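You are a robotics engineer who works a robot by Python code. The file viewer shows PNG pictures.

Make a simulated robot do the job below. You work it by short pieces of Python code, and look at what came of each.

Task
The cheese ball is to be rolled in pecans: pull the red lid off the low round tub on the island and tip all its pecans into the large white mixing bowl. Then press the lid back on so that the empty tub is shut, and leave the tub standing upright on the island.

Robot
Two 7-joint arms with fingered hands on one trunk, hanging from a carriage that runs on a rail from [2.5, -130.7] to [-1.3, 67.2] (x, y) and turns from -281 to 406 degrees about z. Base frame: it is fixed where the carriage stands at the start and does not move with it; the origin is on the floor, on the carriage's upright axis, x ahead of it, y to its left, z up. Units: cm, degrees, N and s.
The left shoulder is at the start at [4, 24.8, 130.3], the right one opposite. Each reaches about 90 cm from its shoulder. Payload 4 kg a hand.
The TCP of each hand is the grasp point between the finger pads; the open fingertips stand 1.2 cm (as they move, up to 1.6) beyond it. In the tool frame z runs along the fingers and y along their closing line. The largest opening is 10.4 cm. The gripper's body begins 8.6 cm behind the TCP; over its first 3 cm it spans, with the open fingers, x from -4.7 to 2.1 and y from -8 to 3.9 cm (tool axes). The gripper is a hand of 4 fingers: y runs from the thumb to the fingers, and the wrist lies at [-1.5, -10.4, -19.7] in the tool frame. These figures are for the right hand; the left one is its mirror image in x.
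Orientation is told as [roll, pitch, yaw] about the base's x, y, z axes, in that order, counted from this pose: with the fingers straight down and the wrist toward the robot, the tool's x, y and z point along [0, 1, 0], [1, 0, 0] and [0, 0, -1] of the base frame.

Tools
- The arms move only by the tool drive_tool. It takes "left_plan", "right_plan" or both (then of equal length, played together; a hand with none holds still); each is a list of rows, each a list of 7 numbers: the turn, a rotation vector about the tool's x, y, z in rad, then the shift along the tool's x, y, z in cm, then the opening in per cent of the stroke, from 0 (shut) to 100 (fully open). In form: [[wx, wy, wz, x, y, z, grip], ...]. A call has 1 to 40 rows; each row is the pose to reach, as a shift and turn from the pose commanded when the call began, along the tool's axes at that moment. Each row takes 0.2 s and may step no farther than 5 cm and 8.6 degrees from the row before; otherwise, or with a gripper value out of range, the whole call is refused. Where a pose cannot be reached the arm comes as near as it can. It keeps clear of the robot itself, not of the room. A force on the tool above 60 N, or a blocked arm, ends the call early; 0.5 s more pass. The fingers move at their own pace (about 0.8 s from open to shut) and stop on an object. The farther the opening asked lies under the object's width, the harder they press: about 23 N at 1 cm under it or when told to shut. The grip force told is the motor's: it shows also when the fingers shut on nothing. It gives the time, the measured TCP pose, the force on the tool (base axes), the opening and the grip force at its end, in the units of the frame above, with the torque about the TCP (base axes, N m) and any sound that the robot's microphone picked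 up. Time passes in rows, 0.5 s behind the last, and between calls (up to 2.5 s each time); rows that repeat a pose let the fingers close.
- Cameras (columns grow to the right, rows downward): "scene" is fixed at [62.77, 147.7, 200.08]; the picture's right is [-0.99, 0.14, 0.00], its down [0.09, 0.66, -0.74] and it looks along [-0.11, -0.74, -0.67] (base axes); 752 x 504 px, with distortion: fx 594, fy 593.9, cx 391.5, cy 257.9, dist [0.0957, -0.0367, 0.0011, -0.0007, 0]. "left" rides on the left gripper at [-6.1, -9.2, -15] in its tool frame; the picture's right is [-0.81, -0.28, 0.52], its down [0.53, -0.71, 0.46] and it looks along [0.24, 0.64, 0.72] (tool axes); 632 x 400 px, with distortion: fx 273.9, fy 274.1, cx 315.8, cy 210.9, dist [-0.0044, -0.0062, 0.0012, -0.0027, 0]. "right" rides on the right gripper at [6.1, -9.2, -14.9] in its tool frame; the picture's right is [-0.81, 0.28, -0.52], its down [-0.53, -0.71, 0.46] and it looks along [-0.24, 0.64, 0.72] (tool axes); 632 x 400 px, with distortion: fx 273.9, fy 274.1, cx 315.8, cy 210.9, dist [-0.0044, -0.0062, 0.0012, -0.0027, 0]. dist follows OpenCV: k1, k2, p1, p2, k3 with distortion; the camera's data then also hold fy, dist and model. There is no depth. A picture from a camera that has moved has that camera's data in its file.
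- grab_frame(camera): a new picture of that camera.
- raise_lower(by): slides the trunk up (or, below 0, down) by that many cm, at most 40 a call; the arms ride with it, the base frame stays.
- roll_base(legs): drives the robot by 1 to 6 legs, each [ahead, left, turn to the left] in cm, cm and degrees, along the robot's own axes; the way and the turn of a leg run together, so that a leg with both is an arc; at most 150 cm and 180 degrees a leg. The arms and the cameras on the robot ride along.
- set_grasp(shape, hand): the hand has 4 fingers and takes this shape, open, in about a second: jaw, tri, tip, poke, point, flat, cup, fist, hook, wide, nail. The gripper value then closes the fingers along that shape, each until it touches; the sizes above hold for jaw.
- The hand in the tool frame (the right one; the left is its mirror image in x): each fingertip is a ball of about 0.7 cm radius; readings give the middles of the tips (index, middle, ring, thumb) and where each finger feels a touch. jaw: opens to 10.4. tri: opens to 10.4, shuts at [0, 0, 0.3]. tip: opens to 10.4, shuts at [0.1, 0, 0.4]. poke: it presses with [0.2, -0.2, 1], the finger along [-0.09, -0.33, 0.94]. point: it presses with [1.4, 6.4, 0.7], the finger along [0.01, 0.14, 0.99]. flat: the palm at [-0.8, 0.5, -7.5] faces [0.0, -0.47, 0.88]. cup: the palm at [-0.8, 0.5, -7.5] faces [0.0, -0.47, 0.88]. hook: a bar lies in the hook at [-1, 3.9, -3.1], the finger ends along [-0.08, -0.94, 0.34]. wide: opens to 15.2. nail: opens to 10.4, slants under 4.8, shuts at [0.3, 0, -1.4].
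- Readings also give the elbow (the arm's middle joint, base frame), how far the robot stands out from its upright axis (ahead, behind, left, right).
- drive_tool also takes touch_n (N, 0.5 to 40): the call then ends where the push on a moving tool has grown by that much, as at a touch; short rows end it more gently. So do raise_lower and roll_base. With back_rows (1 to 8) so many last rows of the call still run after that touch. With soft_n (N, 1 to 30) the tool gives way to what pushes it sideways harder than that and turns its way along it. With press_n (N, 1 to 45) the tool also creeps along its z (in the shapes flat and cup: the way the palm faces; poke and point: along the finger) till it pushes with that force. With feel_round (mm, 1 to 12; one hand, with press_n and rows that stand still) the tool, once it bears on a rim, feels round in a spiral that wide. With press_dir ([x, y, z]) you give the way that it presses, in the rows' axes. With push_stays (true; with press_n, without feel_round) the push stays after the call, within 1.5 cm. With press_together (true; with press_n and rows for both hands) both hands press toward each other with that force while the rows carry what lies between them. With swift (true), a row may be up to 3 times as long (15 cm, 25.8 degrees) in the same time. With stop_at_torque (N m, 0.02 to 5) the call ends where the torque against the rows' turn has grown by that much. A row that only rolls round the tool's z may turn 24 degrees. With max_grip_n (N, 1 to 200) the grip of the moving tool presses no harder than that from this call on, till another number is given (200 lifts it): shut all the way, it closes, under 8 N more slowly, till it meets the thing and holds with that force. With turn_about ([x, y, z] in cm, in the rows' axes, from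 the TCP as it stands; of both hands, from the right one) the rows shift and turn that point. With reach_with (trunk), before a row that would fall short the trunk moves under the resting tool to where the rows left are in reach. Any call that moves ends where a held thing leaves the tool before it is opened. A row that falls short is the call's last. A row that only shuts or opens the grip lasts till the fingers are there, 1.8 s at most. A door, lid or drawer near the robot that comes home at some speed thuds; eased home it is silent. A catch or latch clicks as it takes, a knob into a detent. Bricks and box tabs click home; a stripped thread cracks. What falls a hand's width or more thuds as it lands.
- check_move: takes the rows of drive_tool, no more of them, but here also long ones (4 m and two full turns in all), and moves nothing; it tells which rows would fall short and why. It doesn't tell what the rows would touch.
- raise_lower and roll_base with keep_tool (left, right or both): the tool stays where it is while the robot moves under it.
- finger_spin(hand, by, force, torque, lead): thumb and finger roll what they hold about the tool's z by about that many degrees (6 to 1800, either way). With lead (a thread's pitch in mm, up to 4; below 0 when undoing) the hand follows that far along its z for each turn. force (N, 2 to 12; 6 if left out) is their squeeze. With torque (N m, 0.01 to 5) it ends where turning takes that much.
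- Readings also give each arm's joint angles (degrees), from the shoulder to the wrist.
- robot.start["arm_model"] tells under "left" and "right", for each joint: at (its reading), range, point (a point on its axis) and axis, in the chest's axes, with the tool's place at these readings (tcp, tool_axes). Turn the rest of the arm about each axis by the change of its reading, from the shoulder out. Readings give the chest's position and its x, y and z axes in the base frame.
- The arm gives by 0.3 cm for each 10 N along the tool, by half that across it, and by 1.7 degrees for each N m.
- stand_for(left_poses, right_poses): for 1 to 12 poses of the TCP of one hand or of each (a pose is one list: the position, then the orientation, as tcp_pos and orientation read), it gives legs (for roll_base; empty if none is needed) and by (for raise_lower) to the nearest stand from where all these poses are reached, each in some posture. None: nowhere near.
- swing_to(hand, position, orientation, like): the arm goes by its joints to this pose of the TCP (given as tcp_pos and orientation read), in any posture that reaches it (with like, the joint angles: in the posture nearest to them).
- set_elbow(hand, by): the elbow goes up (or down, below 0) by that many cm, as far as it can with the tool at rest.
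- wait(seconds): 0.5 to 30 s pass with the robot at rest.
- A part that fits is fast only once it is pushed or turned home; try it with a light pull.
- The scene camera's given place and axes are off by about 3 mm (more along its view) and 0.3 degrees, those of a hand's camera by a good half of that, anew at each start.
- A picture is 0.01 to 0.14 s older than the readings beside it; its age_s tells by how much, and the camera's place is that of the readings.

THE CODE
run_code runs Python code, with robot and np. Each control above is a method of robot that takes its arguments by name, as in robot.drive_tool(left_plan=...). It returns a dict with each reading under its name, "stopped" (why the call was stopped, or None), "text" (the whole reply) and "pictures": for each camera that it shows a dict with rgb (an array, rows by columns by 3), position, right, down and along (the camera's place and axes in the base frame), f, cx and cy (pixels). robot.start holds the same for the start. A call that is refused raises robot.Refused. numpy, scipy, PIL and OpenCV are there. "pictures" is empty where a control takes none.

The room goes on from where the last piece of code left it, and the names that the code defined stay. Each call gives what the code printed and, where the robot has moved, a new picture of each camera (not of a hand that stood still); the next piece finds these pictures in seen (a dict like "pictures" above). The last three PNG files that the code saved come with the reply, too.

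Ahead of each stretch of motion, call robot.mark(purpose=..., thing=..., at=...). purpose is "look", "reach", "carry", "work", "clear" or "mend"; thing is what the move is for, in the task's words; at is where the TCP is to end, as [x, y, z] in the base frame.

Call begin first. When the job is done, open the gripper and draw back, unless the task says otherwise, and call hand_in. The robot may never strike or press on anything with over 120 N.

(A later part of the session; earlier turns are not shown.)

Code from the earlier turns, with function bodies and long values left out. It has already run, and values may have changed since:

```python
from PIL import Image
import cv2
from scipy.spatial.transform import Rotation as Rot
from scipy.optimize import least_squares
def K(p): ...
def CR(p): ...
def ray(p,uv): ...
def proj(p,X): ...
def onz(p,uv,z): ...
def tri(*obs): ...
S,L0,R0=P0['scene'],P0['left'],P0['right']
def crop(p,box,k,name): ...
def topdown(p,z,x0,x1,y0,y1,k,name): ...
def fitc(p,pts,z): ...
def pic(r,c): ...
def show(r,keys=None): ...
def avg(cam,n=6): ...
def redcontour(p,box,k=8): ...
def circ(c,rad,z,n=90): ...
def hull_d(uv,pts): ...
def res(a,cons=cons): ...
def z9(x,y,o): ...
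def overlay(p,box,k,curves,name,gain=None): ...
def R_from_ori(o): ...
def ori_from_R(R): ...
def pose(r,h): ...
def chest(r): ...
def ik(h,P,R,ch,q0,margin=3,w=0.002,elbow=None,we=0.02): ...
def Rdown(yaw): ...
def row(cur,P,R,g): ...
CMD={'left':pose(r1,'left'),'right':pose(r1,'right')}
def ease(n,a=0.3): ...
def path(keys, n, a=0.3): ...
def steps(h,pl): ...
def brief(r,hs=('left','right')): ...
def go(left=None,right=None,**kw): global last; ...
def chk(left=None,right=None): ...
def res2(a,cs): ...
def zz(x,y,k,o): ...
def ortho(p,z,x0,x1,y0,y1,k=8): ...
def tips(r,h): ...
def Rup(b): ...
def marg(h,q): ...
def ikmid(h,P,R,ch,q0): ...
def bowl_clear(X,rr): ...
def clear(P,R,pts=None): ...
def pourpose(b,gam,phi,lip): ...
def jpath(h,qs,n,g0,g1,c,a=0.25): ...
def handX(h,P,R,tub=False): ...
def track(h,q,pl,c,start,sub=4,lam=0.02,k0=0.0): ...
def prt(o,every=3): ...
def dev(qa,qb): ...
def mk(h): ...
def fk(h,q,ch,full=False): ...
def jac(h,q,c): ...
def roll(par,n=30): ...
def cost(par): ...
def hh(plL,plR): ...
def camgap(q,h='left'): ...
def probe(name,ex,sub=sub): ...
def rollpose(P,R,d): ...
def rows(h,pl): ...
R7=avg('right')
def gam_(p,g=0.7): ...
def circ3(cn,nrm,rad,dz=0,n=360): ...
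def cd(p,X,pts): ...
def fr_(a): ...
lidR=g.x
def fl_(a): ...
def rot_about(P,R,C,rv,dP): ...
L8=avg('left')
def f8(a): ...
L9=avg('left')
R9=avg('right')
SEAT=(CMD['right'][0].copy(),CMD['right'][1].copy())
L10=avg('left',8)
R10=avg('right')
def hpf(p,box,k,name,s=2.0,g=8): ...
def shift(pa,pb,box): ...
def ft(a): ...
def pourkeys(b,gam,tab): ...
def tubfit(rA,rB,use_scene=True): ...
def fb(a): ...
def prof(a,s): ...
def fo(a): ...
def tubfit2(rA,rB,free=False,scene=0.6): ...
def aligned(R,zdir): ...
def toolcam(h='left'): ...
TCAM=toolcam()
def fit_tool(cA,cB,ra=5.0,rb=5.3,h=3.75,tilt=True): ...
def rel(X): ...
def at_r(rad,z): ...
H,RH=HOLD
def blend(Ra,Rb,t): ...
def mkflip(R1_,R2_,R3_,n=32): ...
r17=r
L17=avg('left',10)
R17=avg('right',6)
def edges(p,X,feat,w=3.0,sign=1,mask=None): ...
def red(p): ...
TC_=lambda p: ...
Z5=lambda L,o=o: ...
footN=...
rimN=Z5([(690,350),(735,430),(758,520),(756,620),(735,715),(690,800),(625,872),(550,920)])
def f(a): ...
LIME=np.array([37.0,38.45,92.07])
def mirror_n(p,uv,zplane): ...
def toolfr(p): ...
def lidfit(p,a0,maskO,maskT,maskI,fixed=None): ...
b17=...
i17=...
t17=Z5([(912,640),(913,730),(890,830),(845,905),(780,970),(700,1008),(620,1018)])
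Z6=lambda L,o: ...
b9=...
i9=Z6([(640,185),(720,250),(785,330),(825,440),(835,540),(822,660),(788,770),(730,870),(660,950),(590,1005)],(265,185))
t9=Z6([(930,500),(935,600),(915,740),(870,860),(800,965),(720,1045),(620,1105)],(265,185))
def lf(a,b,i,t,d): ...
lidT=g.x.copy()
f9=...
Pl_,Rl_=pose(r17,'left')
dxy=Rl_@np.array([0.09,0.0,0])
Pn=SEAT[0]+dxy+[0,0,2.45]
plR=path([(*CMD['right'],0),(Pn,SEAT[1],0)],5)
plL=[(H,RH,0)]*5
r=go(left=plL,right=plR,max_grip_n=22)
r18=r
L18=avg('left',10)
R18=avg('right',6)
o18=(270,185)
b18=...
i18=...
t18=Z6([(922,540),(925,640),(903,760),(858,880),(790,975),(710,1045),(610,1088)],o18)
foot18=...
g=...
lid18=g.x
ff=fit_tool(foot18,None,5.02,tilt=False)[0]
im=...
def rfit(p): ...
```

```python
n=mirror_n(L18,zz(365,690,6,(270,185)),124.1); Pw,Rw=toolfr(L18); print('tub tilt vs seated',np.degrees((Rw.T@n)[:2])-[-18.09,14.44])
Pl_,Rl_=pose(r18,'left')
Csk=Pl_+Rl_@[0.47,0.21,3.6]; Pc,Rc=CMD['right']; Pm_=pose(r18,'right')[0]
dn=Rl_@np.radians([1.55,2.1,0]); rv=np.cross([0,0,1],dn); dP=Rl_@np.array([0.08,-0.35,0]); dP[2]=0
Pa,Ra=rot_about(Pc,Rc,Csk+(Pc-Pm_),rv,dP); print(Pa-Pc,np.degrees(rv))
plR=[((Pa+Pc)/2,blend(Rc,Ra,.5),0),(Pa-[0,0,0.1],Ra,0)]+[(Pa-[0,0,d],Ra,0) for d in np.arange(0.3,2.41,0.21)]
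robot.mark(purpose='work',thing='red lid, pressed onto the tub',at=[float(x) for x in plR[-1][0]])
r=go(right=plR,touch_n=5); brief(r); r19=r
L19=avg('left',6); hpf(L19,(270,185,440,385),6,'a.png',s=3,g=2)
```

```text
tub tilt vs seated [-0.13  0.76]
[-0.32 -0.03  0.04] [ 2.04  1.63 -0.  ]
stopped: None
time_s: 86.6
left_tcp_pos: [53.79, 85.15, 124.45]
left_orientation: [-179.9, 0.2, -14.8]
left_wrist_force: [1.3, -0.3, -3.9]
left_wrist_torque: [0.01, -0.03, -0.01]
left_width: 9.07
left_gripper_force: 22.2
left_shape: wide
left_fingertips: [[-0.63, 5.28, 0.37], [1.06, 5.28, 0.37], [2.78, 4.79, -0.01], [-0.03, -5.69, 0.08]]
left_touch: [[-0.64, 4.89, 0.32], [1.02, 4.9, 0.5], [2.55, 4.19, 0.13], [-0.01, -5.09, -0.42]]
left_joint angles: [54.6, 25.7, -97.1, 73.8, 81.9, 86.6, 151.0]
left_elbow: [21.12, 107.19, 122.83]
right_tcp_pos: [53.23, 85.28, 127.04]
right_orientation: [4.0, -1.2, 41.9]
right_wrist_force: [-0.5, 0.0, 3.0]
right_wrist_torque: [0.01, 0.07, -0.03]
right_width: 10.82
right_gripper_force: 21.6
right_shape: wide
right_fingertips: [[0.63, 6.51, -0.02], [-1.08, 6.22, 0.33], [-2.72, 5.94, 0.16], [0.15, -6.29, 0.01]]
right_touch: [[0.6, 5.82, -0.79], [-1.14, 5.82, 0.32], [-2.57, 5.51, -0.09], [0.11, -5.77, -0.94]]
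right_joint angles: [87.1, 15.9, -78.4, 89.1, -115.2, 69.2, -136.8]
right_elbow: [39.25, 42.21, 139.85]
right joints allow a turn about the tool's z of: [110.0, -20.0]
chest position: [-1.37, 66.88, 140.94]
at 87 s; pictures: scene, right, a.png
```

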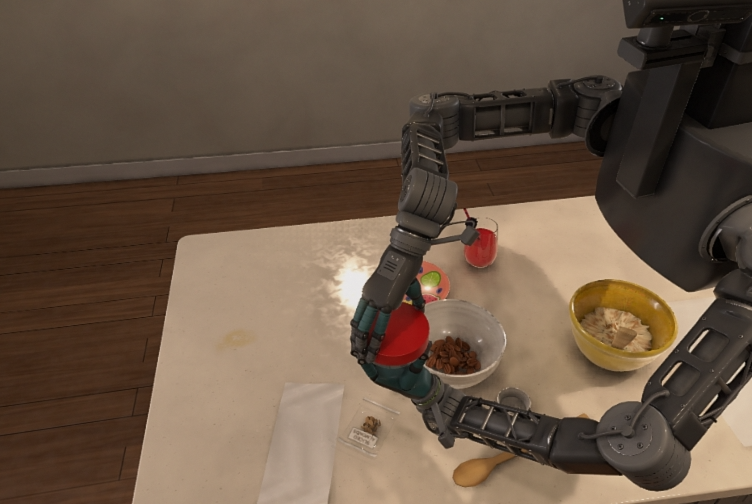

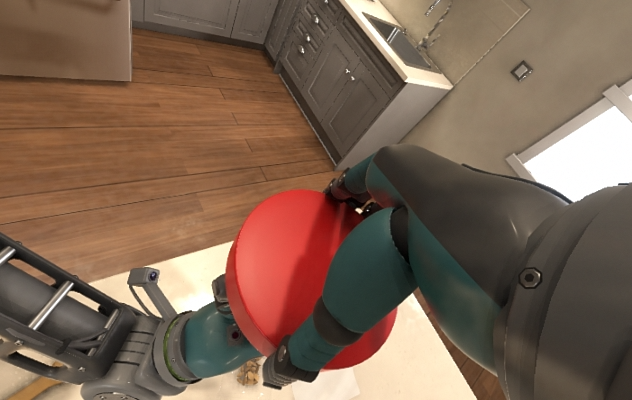

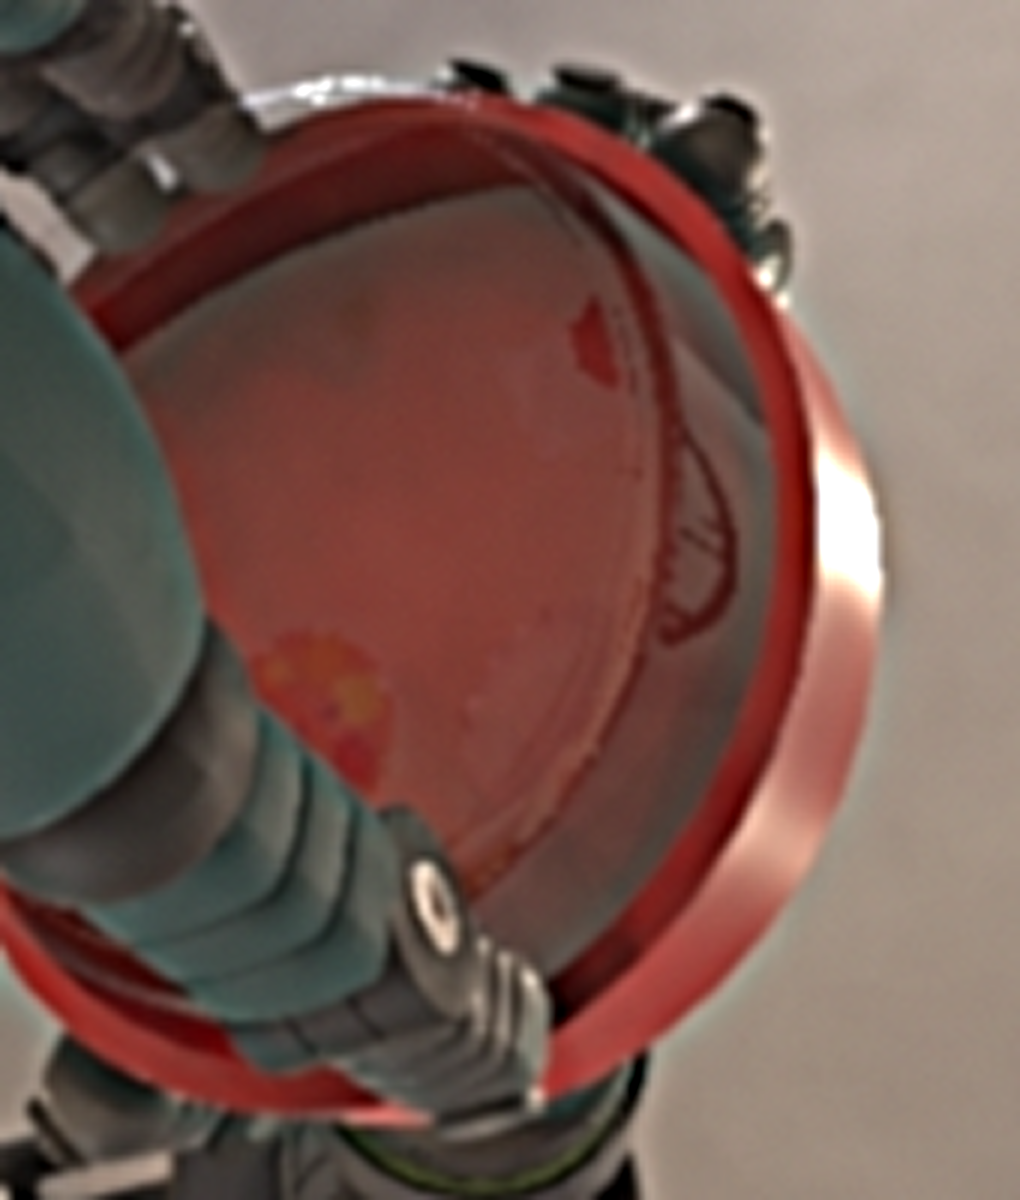

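```python
Pb=CMD['right'][0].copy()
robot.mark(purpose='work',thing='red lid, pressed home',at=[float(x) for x in Pb-[0,0,1.0]])
r=go(right=[(Pb-[0,0,d],Ra,0) for d in np.arange(0.12,1.45,0.12)],touch_n=15); brief(r); r20=r
L20=avg('left',6); hpf(L20,(270,185,440,385),6,'a.png',s=3,g=2)
```

```text
stopped: None
time_s: 89.3
left_tcp_pos: [53.88, 85.18, 124.02]
left_orientation: [-179.7, 0.4, -14.6]
left_wrist_force: [3.3, 2.2, -16.4]
left_wrist_torque: [0.05, -0.06, 0.08]
left_width: 9.61
left_gripper_force: 21.4
left_shape: wide
left_fingertips: [[-0.63, 5.28, 0.37], [1.0, 5.28, 0.29], [2.68, 4.78, -0.07], [-0.02, -5.77, 0.2]]
left_touch: [[-0.53, 4.89, 0.25], [0.91, 5.19, 0.8], [2.5, 4.31, 0.11], [-0.06, -5.09, -0.58]]
left_joint angles: [54.3, 25.4, -97.2, 73.0, 81.8, 86.9, 151.3]
left_elbow: [21.3, 106.87, 122.56]
right_tcp_pos: [53.27, 85.31, 126.33]
right_orientation: [4.2, -1.5, 41.8]
right_wrist_force: [-2.3, -1.5, 15.6]
right_wrist_torque: [-0.14, 0.03, -0.08]
right_width: 10.86
right_gripper_force: 22.4
right_shape: wide
right_fingertips: [[0.64, 6.68, -0.02], [-1.08, 6.22, 0.33], [-2.72, 5.94, 0.16], [0.15, -6.29, 0.01]]
right_touch: [[0.62, 5.84, -0.92], [-1.12, 5.76, 0.19], [-2.55, 5.53, -0.22], [0.05, -5.66, -1.2]]
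right_joint angles: [86.5, 16.0, -78.8, 89.4, -116.1, 68.4, -136.3]
right_elbow: [38.96, 42.12, 139.59]
right joints allow a turn about the tool's z of: [110.0, -20.0]
chest position: [-1.37, 66.88, 140.94]
heard: snap
at 89 s; pictures: scene, right, left, a.png
```

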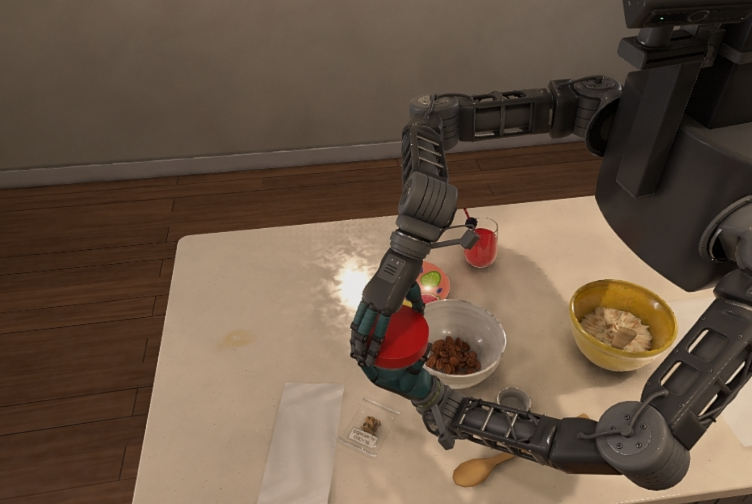

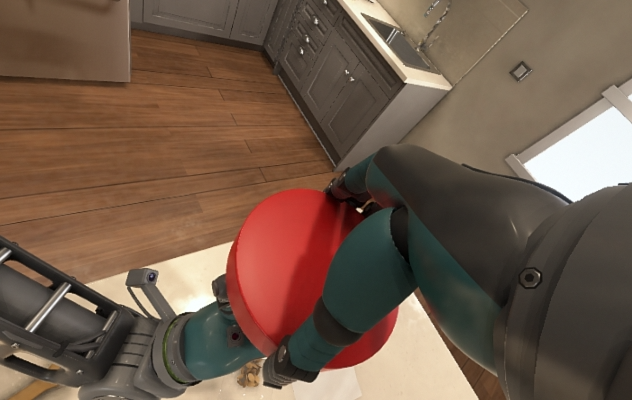

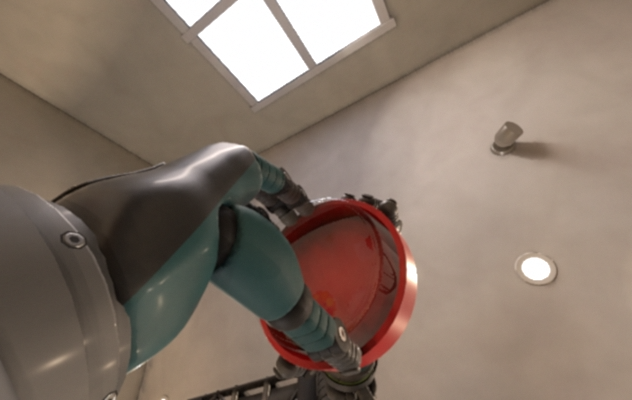

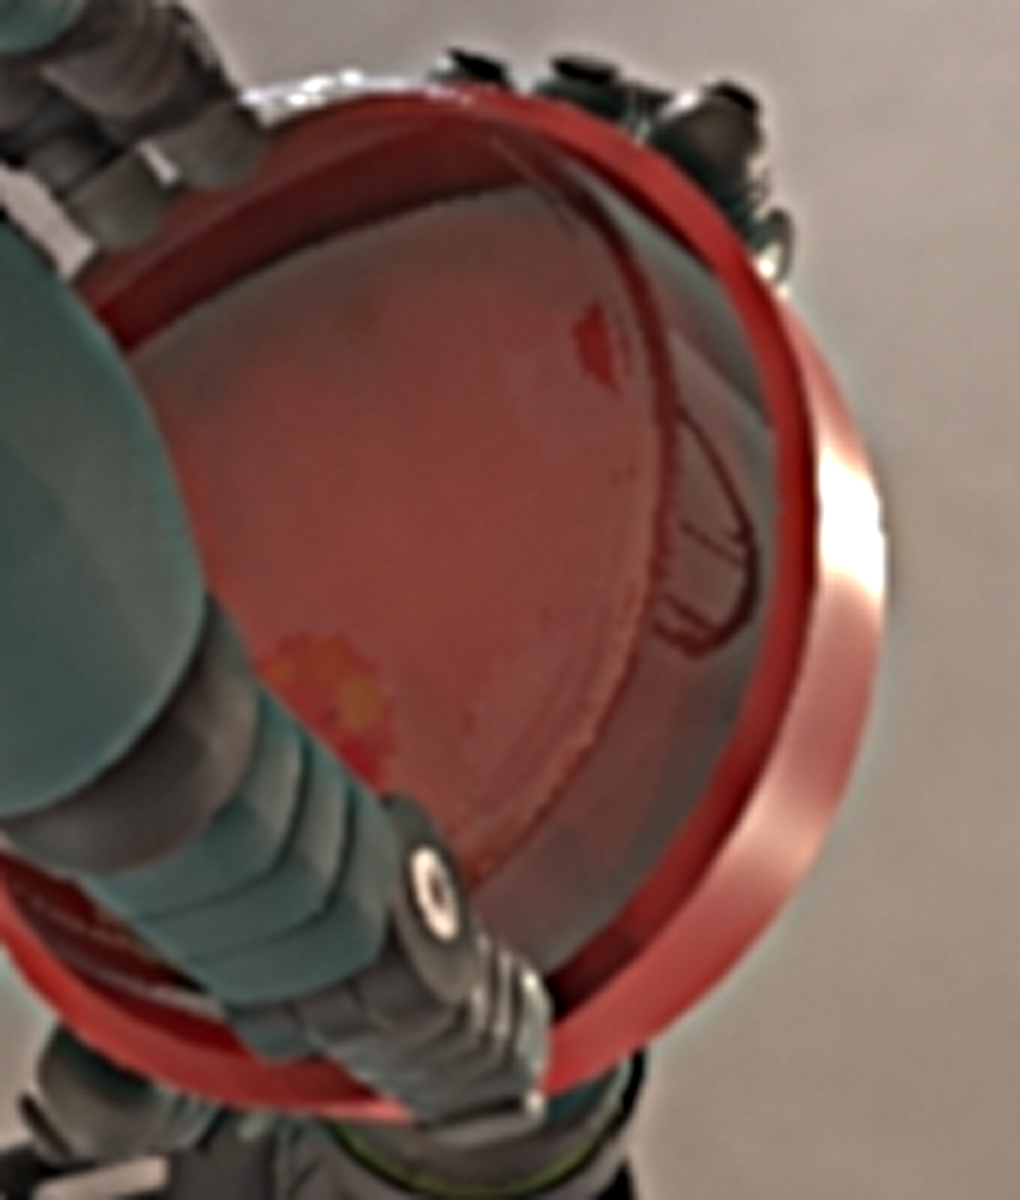

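```python
Pb2=CMD['right'][0].copy()
robot.mark(purpose='work',thing='red lid, tried with a light pull',at=[float(x) for x in Pb2+[0,0,1.6]])
r=go(right=[(Pb2+[0,0,d],Ra,0) for d in (0.4,0.9,1.3,1.5,1.6,1.6,1.6)]); brief(r); r21=r
L21=avg('left',6); hpf(L21,(270,185,440,385),6,'a.png',s=3,g=2)
```

```text
stopped: None
time_s: 90.8
left_tcp_pos: [53.86, 85.21, 124.46]
left_orientation: [-179.8, 0.0, -14.7]
left_wrist_force: [0.3, 1.1, -4.0]
left_mean force: [0.83, 0.43, -3.49]
left_wrist_torque: [0.0, -0.08, 0.08]
left_width: 9.18
left_gripper_force: 22.4
left_shape: wide
left_fingertips: [[-0.63, 5.28, 0.37], [1.0, 5.28, 0.29], [2.68, 4.78, -0.07], [-0.02, -5.77, 0.2]]
left_touch: [[-0.63, 4.92, 0.34], [1.08, 5.1, 0.68], [2.52, 4.19, 0.02], [-0.17, -5.09, -0.36]]
left_joint angles: [54.6, 25.7, -97.1, 73.8, 81.9, 86.7, 150.9]
left_elbow: [21.42, 107.02, 123.04]
right_tcp_pos: [53.27, 85.23, 127.14]
right_orientation: [4.1, -1.1, 41.7]
right_wrist_force: [-1.3, -1.1, 2.9]
right_mean force: [-0.81, -0.54, 3.0]
right_wrist_torque: [-0.02, 0.06, -0.09]
right_width: 10.85
right_gripper_force: 21.6
right_shape: wide
right_fingertips: [[0.64, 6.68, -0.02], [-1.08, 6.22, 0.33], [-2.72, 5.94, 0.16], [-0.01, -6.23, 0.01]]
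right_touch: [[0.53, 5.81, -0.82], [-1.1, 5.79, 0.32], [-2.59, 5.46, -0.2], [0.02, -5.78, -1.04]]
right_joint angles: [87.2, 15.8, -78.5, 89.0, -115.1, 69.3, -136.6]
right_elbow: [39.19, 42.09, 140.31]
right joints allow a turn about the tool's z of: [110.0, -20.0]
chest position: [-1.37, 66.88, 140.94]
at 91 s; pictures: scene, right, left, a.png
```

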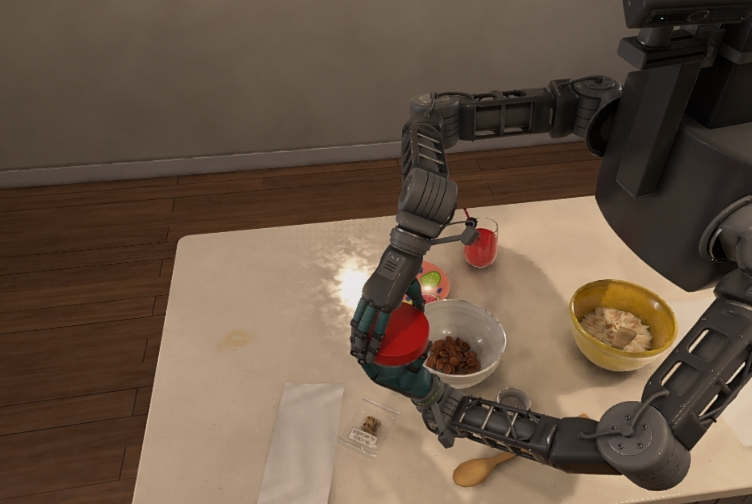

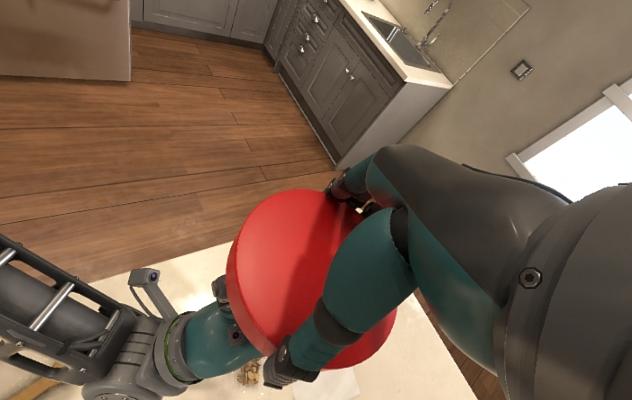

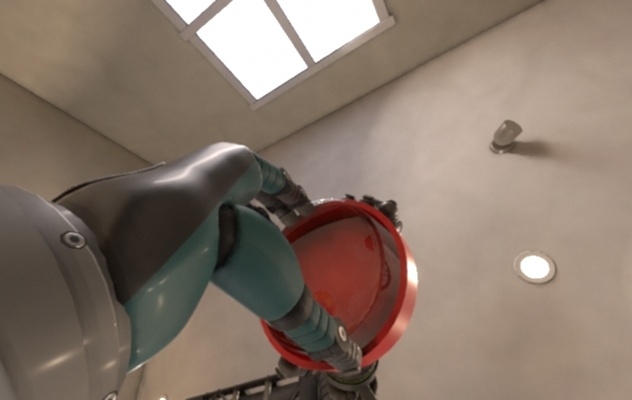

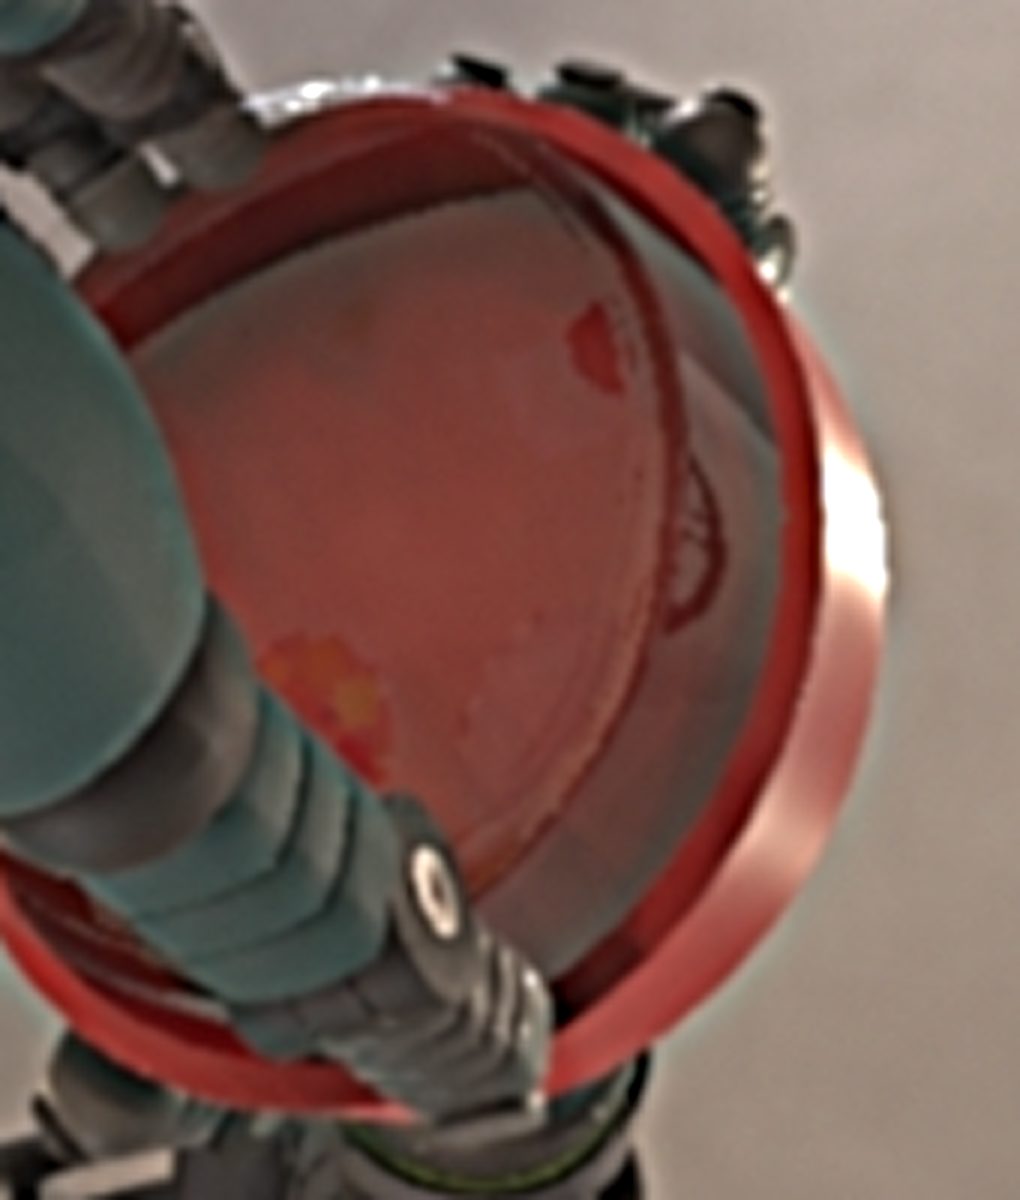

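```python
Pb3=CMD['right'][0].copy()
robot.mark(purpose='work',thing='red lid, tried with a light pull',at=[float(x) for x in Pb3+[0,0,0.6]])
r=go(right=[(Pb3+[0,0,d],Ra,0) for d in (0.25,0.45,0.6,0.6,0.6,0.6)]); brief(r); r22=r
L22=avg('left',6); print(shift(L21,L22,(385,215,420,300)),shift(L21,L22,(315,195,350,210)))
```

```text
stopped: None
time_s: 92.1
left_tcp_pos: [53.89, 85.13, 124.83]
left_orientation: [-179.8, -0.1, -14.8]
left_wrist_force: [-0.8, 0.0, 2.9]
left_mean force: [-0.29, -0.1, 3.53]
left_wrist_torque: [0.03, -0.12, 0.06]
left_width: 9.26
left_gripper_force: 22.5
left_shape: wide
left_fingertips: [[-0.63, 5.28, 0.37], [1.1, 5.26, 0.29], [2.68, 4.78, -0.07], [-0.02, -5.77, 0.2]]
left_touch: [[-0.56, 4.85, 0.42], [1.12, 5.02, 0.71], [2.49, 4.2, 0.09], [-0.06, -5.05, -0.32]]
left_joint angles: [54.8, 25.8, -97.0, 74.2, 81.9, 86.6, 150.7]
left_elbow: [21.36, 107.22, 122.81]
right_tcp_pos: [53.17, 85.25, 127.54]
right_orientation: [4.1, -1.0, 41.8]
right_wrist_force: [1.0, -0.6, -4.9]
right_mean force: [0.32, 0.05, -3.97]
right_wrist_torque: [0.02, 0.11, -0.06]
right_width: 10.84
right_gripper_force: 22.4
right_shape: wide
right_fingertips: [[0.64, 6.68, -0.02], [-1.08, 6.22, 0.33], [-2.72, 5.94, 0.16], [-0.01, -6.23, 0.01]]
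right_touch: [[0.69, 5.79, -0.85], [-1.0, 5.82, 0.31], [-2.57, 5.5, -0.25], [-0.01, -5.68, -0.93]]
right_joint angles: [87.6, 15.8, -78.2, 88.9, -114.6, 69.6, -136.8]
right_elbow: [39.05, 42.39, 140.08]
right joints allow a turn about the tool's z of: [110.0, -20.0]
chest position: [-1.37, 66.88, 140.94]
(array([0.38, 0.88]), 0.99) (array([-0.12,  0.75]), 0.99)
at 92 s; pictures: scene, right
```

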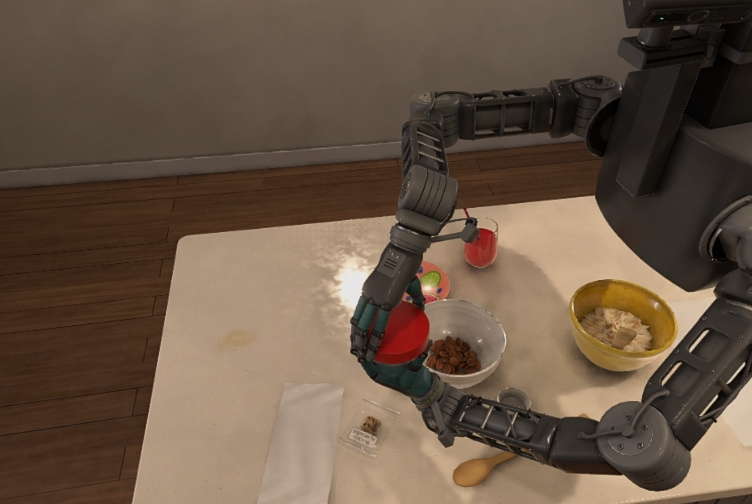

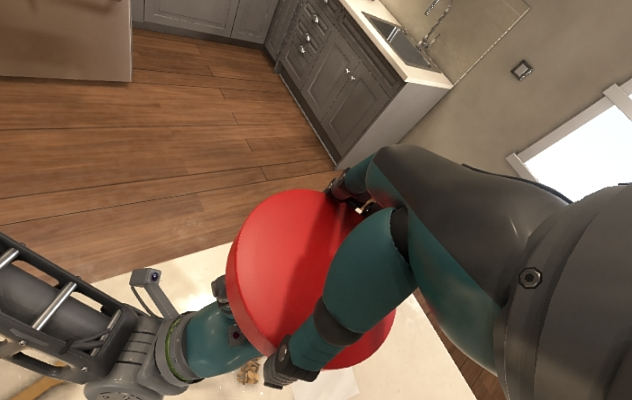

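```python
c=chest(r22); Pc,Rc=CMD['right']
Rset=Rot.from_euler('z',-22,degrees=True).as_matrix()@Rc
SPOT=np.array([66,55.5]); Pset=np.r_[SPOT,94.3]+Rset@[0.55,0,0]
plR=[(Pc-[0,0,0.25],Rc,0)]*3
CM=plR[-1]
plR+=path([CM,(Pc+[0.8,-1.5,2.8],Rc,0),(np.array([60,71,125]),blend(Rc,Rset,.35),0),(np.array([65,58.5,109]),blend(Rc,Rset,.85),0),(Pset+[0,0,2.2],Rset,0)],19,a=0.25)
Lh=np.array([46,100,127.]); RLh=Rup(-8)
plL=[(H,RH,0),(H,RH,100),(H,RH,100),(H-[0,0,.4],RH,100),(H-[0,0,.9],RH,100)]
plL+=path([plL[-1],(H+[-3,6,-0.8],blend(RH,RLh,.4),100),(Lh,RLh,100)],10); plL+=[plL[-1]]*(len(plR)-len(plL))
print(hh(plL,plR)); print(np.round([min(clear(*k[:2])) for k in plL],0))
prt(track('right',r22['right_joint angles'],plR+[(Pset,Rset,0)],c,CMD['right'],k0=0.002),6); prt(track('left',r22['left_joint angles'],plL,c,CMD['left'],k0=0.002),10)
_=chk(left=plL,right=plR)
robot.mark(purpose='carry',thing='shut empty tub, to stand on the island',at=[float(x) for x in Pset+[0,0,2.2]])
r=go(left=plL,right=plR); brief(r); r23=r
```

```text
[ 2.  2.  2.  3.  4.  4.  3.  3.  6. 11. 16. 20. 25. 29. 32. 33. 34. 34. 35. 36. 36. 36.]
[ 5.  5.  5.  5.  5.  5.  6.  7.  7.  7.  8.  8.  9. 10. 10. 10. 10. 10. 10. 10. 10. 10.]
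1 [  88.   16.  -78.   89. -115.   69. -137.] 0.0 0.0 elb [ 39.  42. 140.]
7 [  90.   21.  -77.   91. -111.   70. -139.] 0.0 0.0 elb [ 39.  39. 142.]
13 [  80.   43.  -81.   95. -115.   59. -143.] 0.0 0.0 elb [ 35.  27. 137.]
19 [  66.   45.  -87.   83. -128.   41. -138.] 0.0 0.0 elb [ 33.  26. 131.]
23 [  61.   40.  -89.   75. -132.   34. -136.] 0.0 0.0 elb [ 33.  28. 128.]
1 [ 55.  25. -97.  74.  82.  86. 151.] 0.0 0.0 elb [ 21. 107. 123.]
11 [ 50.  41. -94.  85.  79.  89. 151.] 0.0 0.0 elb [ 16. 114. 124.]
21 [ 48.  52. -90.  94.  78.  88. 151.] 0.0 0.0 elb [ 12. 118. 126.]
22 [ 48.  52. -90.  94.  78.  87. 151.] 0.0 0.0 elb [ 11. 118. 126.]
L steps (np.float64(2.3), np.float64(0.95))
R steps (np.float64(3.92), np.float64(1.8))
every row is in reach
left fingertips at the last pose, as now bent (base frame): [[51.1, 100.0, 127.4], [50.9, 98.3, 127.3], [50.2, 96.8, 127.0], [40.2, 100.9, 127.2]]
right fingertips at the last pose, as now bent (base frame): [[72.0, 58.9, 96.7], [72.3, 57.2, 96.3], [72.5, 55.5, 96.3], [60.1, 53.9, 96.4]]
stopped: None
time_s: 98.0
left_tcp_pos: [46.01, 100.11, 126.9]
left_orientation: [-179.7, 0.0, -7.9]
left_wrist_force: [-0.6, -0.1, -0.3]
left_wrist_torque: [0.0, -0.02, -0.01]
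left_width: 15.16
left_gripper_force: 0.0
left_shape: wide
left_fingertips: [[-0.61, 8.2, -1.43], [1.09, 8.25, -1.3], [2.68, 8.32, -1.72], [0.01, -8.27, -1.59]]
left_joint angles: [54.2, 51.6, -98.0, 94.3, 81.8, 91.0, 150.3]
left_elbow: [12.73, 118.37, 127.22]
right_tcp_pos: [66.06, 55.97, 96.52]
right_orientation: [4.1, -1.2, 20.0]
right_wrist_force: [-0.8, 0.7, -0.2]
right_wrist_torque: [0.02, 0.01, -0.02]
right_width: 10.84
right_gripper_force: 22.2
right_shape: wide
right_fingertips: [[0.64, 6.45, -0.05], [-1.18, 6.17, 0.22], [-2.72, 5.94, 0.16], [-0.05, -6.44, 0.03]]
right_touch: [[0.65, 5.81, -0.68], [-1.07, 5.81, 0.35], [-2.69, 5.55, -0.2], [0.06, -5.7, -0.94]]
right_joint angles: [59.9, 41.8, -84.2, 77.4, -131.4, 37.1, -138.2]
right_elbow: [32.34, 27.5, 128.28]
left joints allow a turn about the tool's z of: [130.0, -20.0]
right joints allow a turn about the tool's z of: [110.0, -10.0]
chest position: [-1.37, 66.88, 140.9]
at 98 s; pictures: scene, right, left
```

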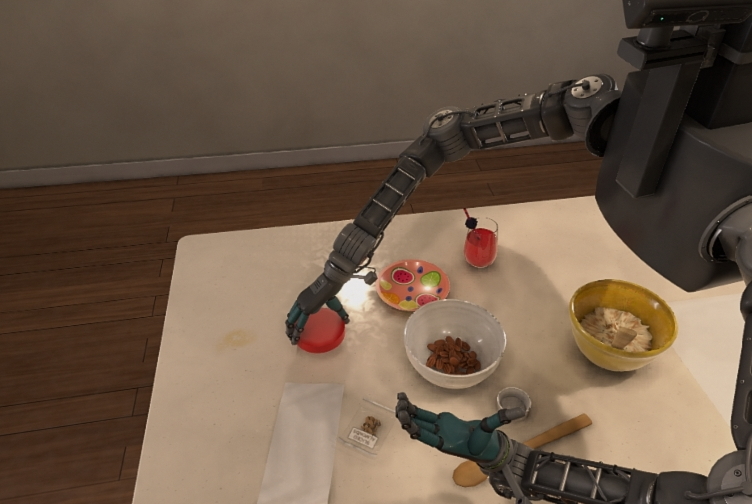

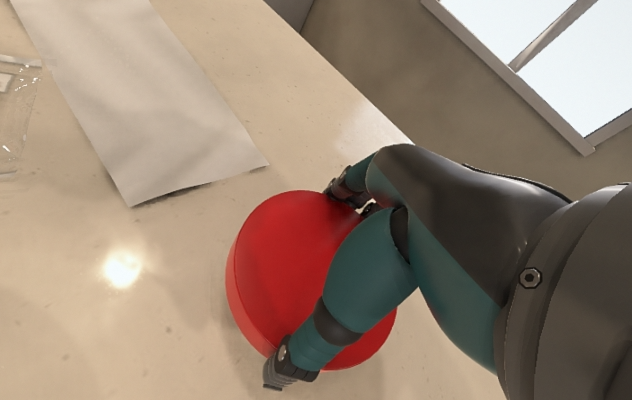

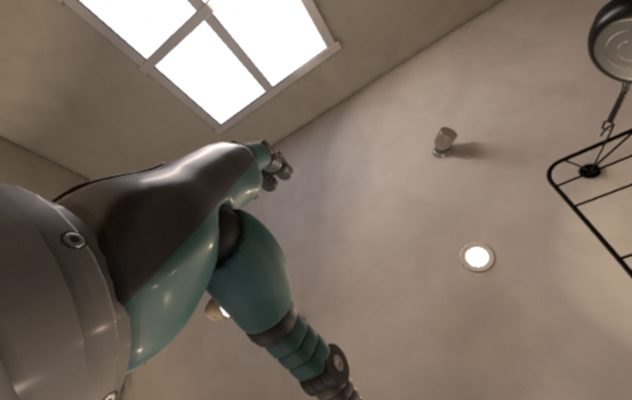

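```python
P0_=CMD['right'][0].copy()
robot.mark(purpose='carry',thing='shut empty tub, set upright on the island',at=[float(x) for x in Pset])
r=go(right=[(P0_-[0,0,d],Rset,0) for d in (0.5,1.0,1.45,1.8,2.05,2.25,2.45,2.65,2.85,3.05)],touch_n=5); brief(r,['right']); r24=r
```

```text
stopped: stopped in row 7 (right hand): the force on the tool changed by as much as was asked; the commanded pose now lies on the row's line, as far along as the tool got
time_s: 99.9
right_tcp_pos: [66.01, 56.11, 94.75]
right_orientation: [4.1, -1.0, 20.0]
right_wrist_force: [-0.3, 0.0, 1.9]
right_wrist_torque: [-0.04, 0.12, 0.02]
right_width: 10.84
right_gripper_force: 21.7
right_shape: wide
right_fingertips: [[0.64, 6.45, -0.05], [-1.18, 6.17, 0.22], [-2.83, 5.78, 0.06], [-0.05, -6.44, 0.03]]
right_touch: [[0.6, 5.77, -0.82], [-1.12, 5.75, 0.32], [-2.63, 5.51, -0.14], [0.01, -5.65, -0.95]]
right_joint angles: [58.8, 40.5, -84.5, 75.2, -131.9, 35.5, -138.3]
right_elbow: [32.28, 28.18, 127.44]
right joints allow a turn about the tool's z of: [110.0, -10.0]
chest position: [-1.36, 66.87, 140.89]
stopped in row 7 (right hand): the force on the tool changed by as much as was asked; the commanded pose now lies on the row's line, as far along as the tool got
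at 100 s; pictures: scene, right
```

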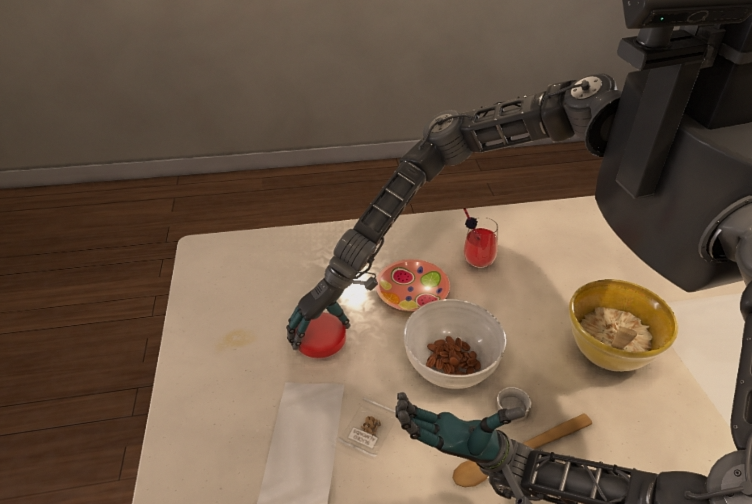

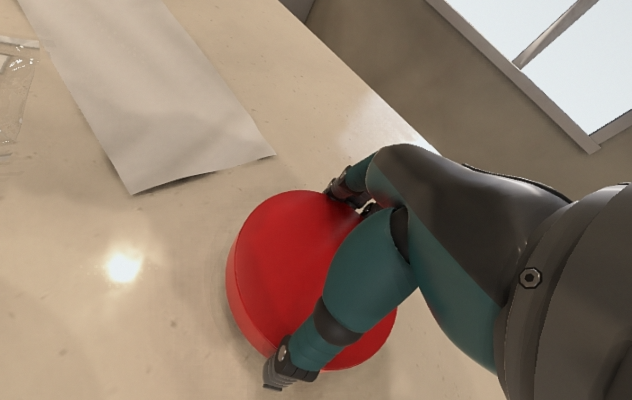

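```python
CMD['right']=(CMD['right'][0],Rset); P0_=CMD['right'][0].copy()
Pend=P0_+[-5,-1.5,17]
pl=[(P0_,Rset,84),(P0_,Rset,95)]+path([(P0_,Rset,95),(P0_+[0,0,4],Rset,100),(Pend,Rset,100)],8)
robot.mark(purpose='clear',thing='shut tub on the island',at=[float(x) for x in Pend])
r=go(right=pl); brief(r); r25=r
R25=avg('right',6); S25=avg('scene',6)
cc=redcontour(R25,(150,170,340,390),6); cs_=redcontour(S25,(285,305,360,370))
g=least_squares(lambda a:np.r_[hull_d(proj(R25,np.r_[circ(a,5.9,a[2],180),circ(a,5.9,a[2]-2.35,180)]),cc)],[66,55.5,95.5],loss='soft_l1',f_scale=0.3); print('lid centre and top',g.x,np.median(np.abs(g.fun)))
crop(gam_(S25,0.85),(230,200,600,504),3,'a.png')
d=np.abs(cv2.GaussianBlur(S25['rgb'].astype(np.float32),(0,0),1)-cv2.GaussianBlur(S['rgb'].astype(np.float32),(0,0),1)).max(2)
Image.fromarray(np.clip(d*4,0,255).astype(np.uint8)).resize((1128,756)).save('b.png')
```

```text
stopped: None
time_s: 103.3
left_tcp_pos: [46.02, 100.13, 126.91]
left_orientation: [-179.7, 0.0, -7.9]
left_wrist_force: [-0.4, 0.6, 0.0]
left_wrist_torque: [-0.02, 0.0, 0.01]
left_width: 15.16
left_gripper_force: 0.1
left_shape: wide
left_fingertips: [[-0.61, 8.2, -1.43], [1.09, 8.25, -1.3], [2.68, 8.32, -1.72], [0.01, -8.27, -1.59]]
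left_joint angles: [54.2, 51.7, -98.0, 94.3, 81.8, 91.0, 150.3]
left_elbow: [12.73, 118.37, 127.22]
right_tcp_pos: [60.89, 54.55, 111.77]
right_orientation: [4.1, -1.2, 20.0]
right_wrist_force: [-0.3, -0.6, 0.0]
right_wrist_torque: [0.03, -0.03, 0.03]
right_width: 15.19
right_gripper_force: 0.0
right_shape: wide
right_fingertips: [[0.54, 8.22, -1.35], [-1.05, 8.29, -1.37], [-2.82, 8.33, -1.73], [0.04, -8.3, -1.58]]
right_joint angles: [69.0, 56.9, -79.3, 104.1, -125.6, 53.9, -134.7]
right_elbow: [29.57, 20.68, 134.09]
right joints allow a turn about the tool's z of: [320.0, -20.0]
chest position: [-1.37, 66.89, 140.9]
lid centre and top [65.81 55.23 95.49] 0.11673906523174082
at 103 s; pictures: scene, right, a.png, b.png
```

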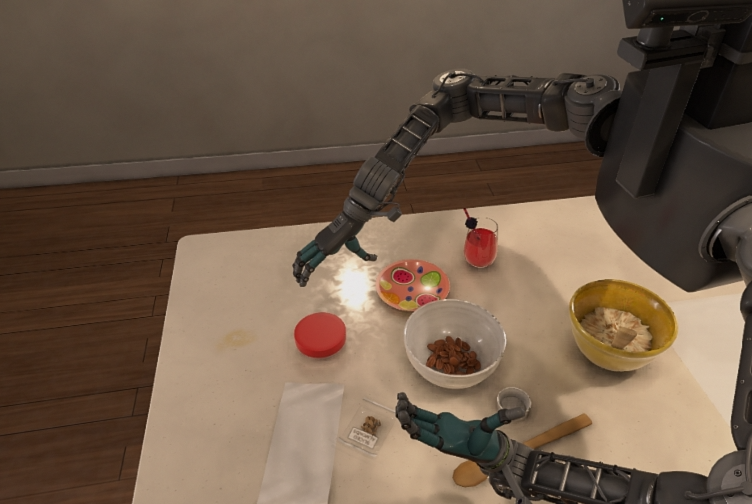

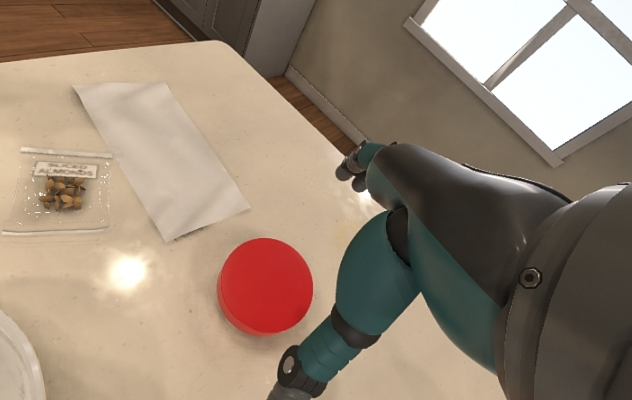

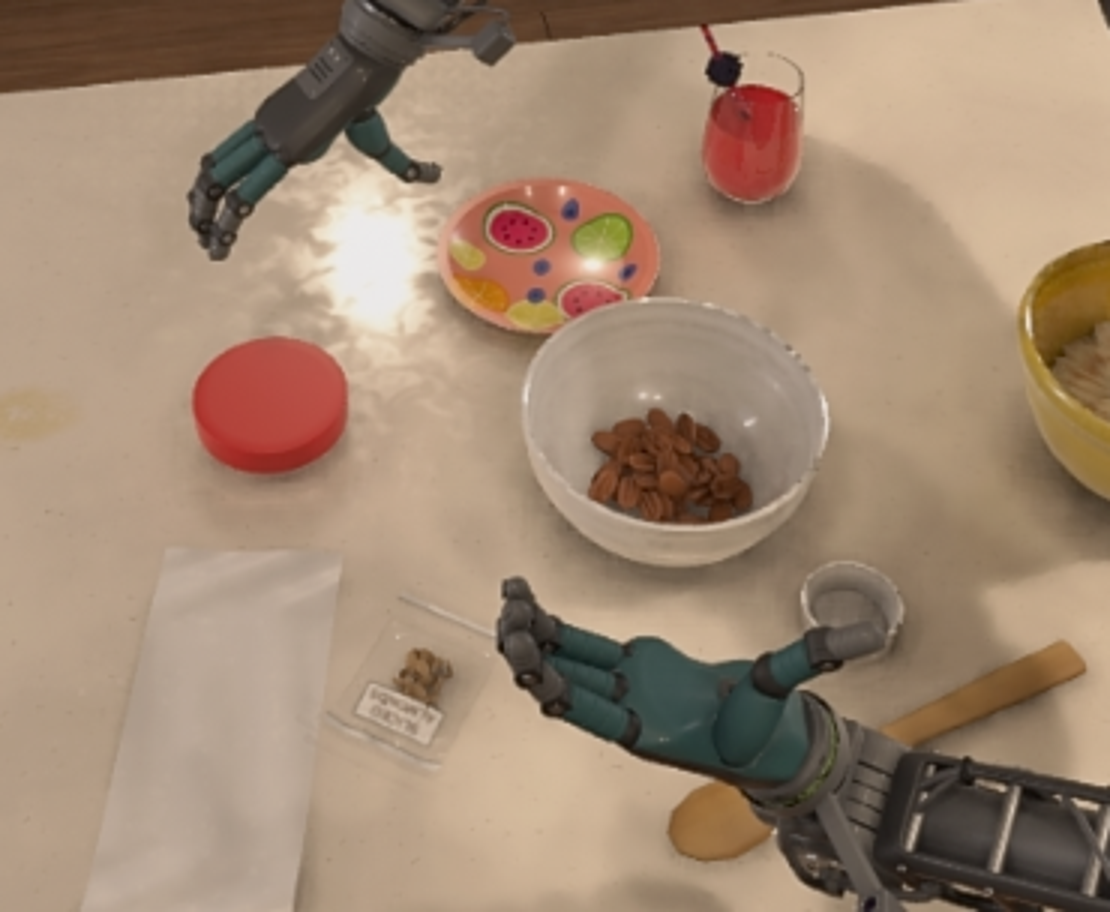

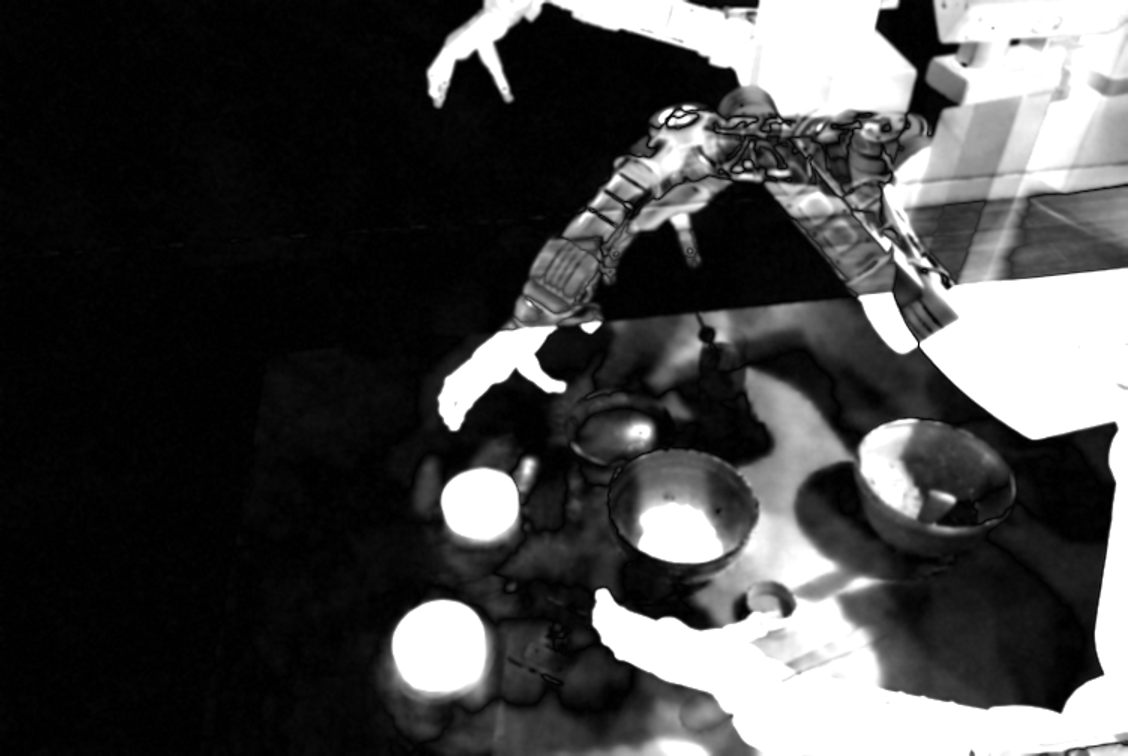

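Request:
hand_in()

```text
Handed in.
```

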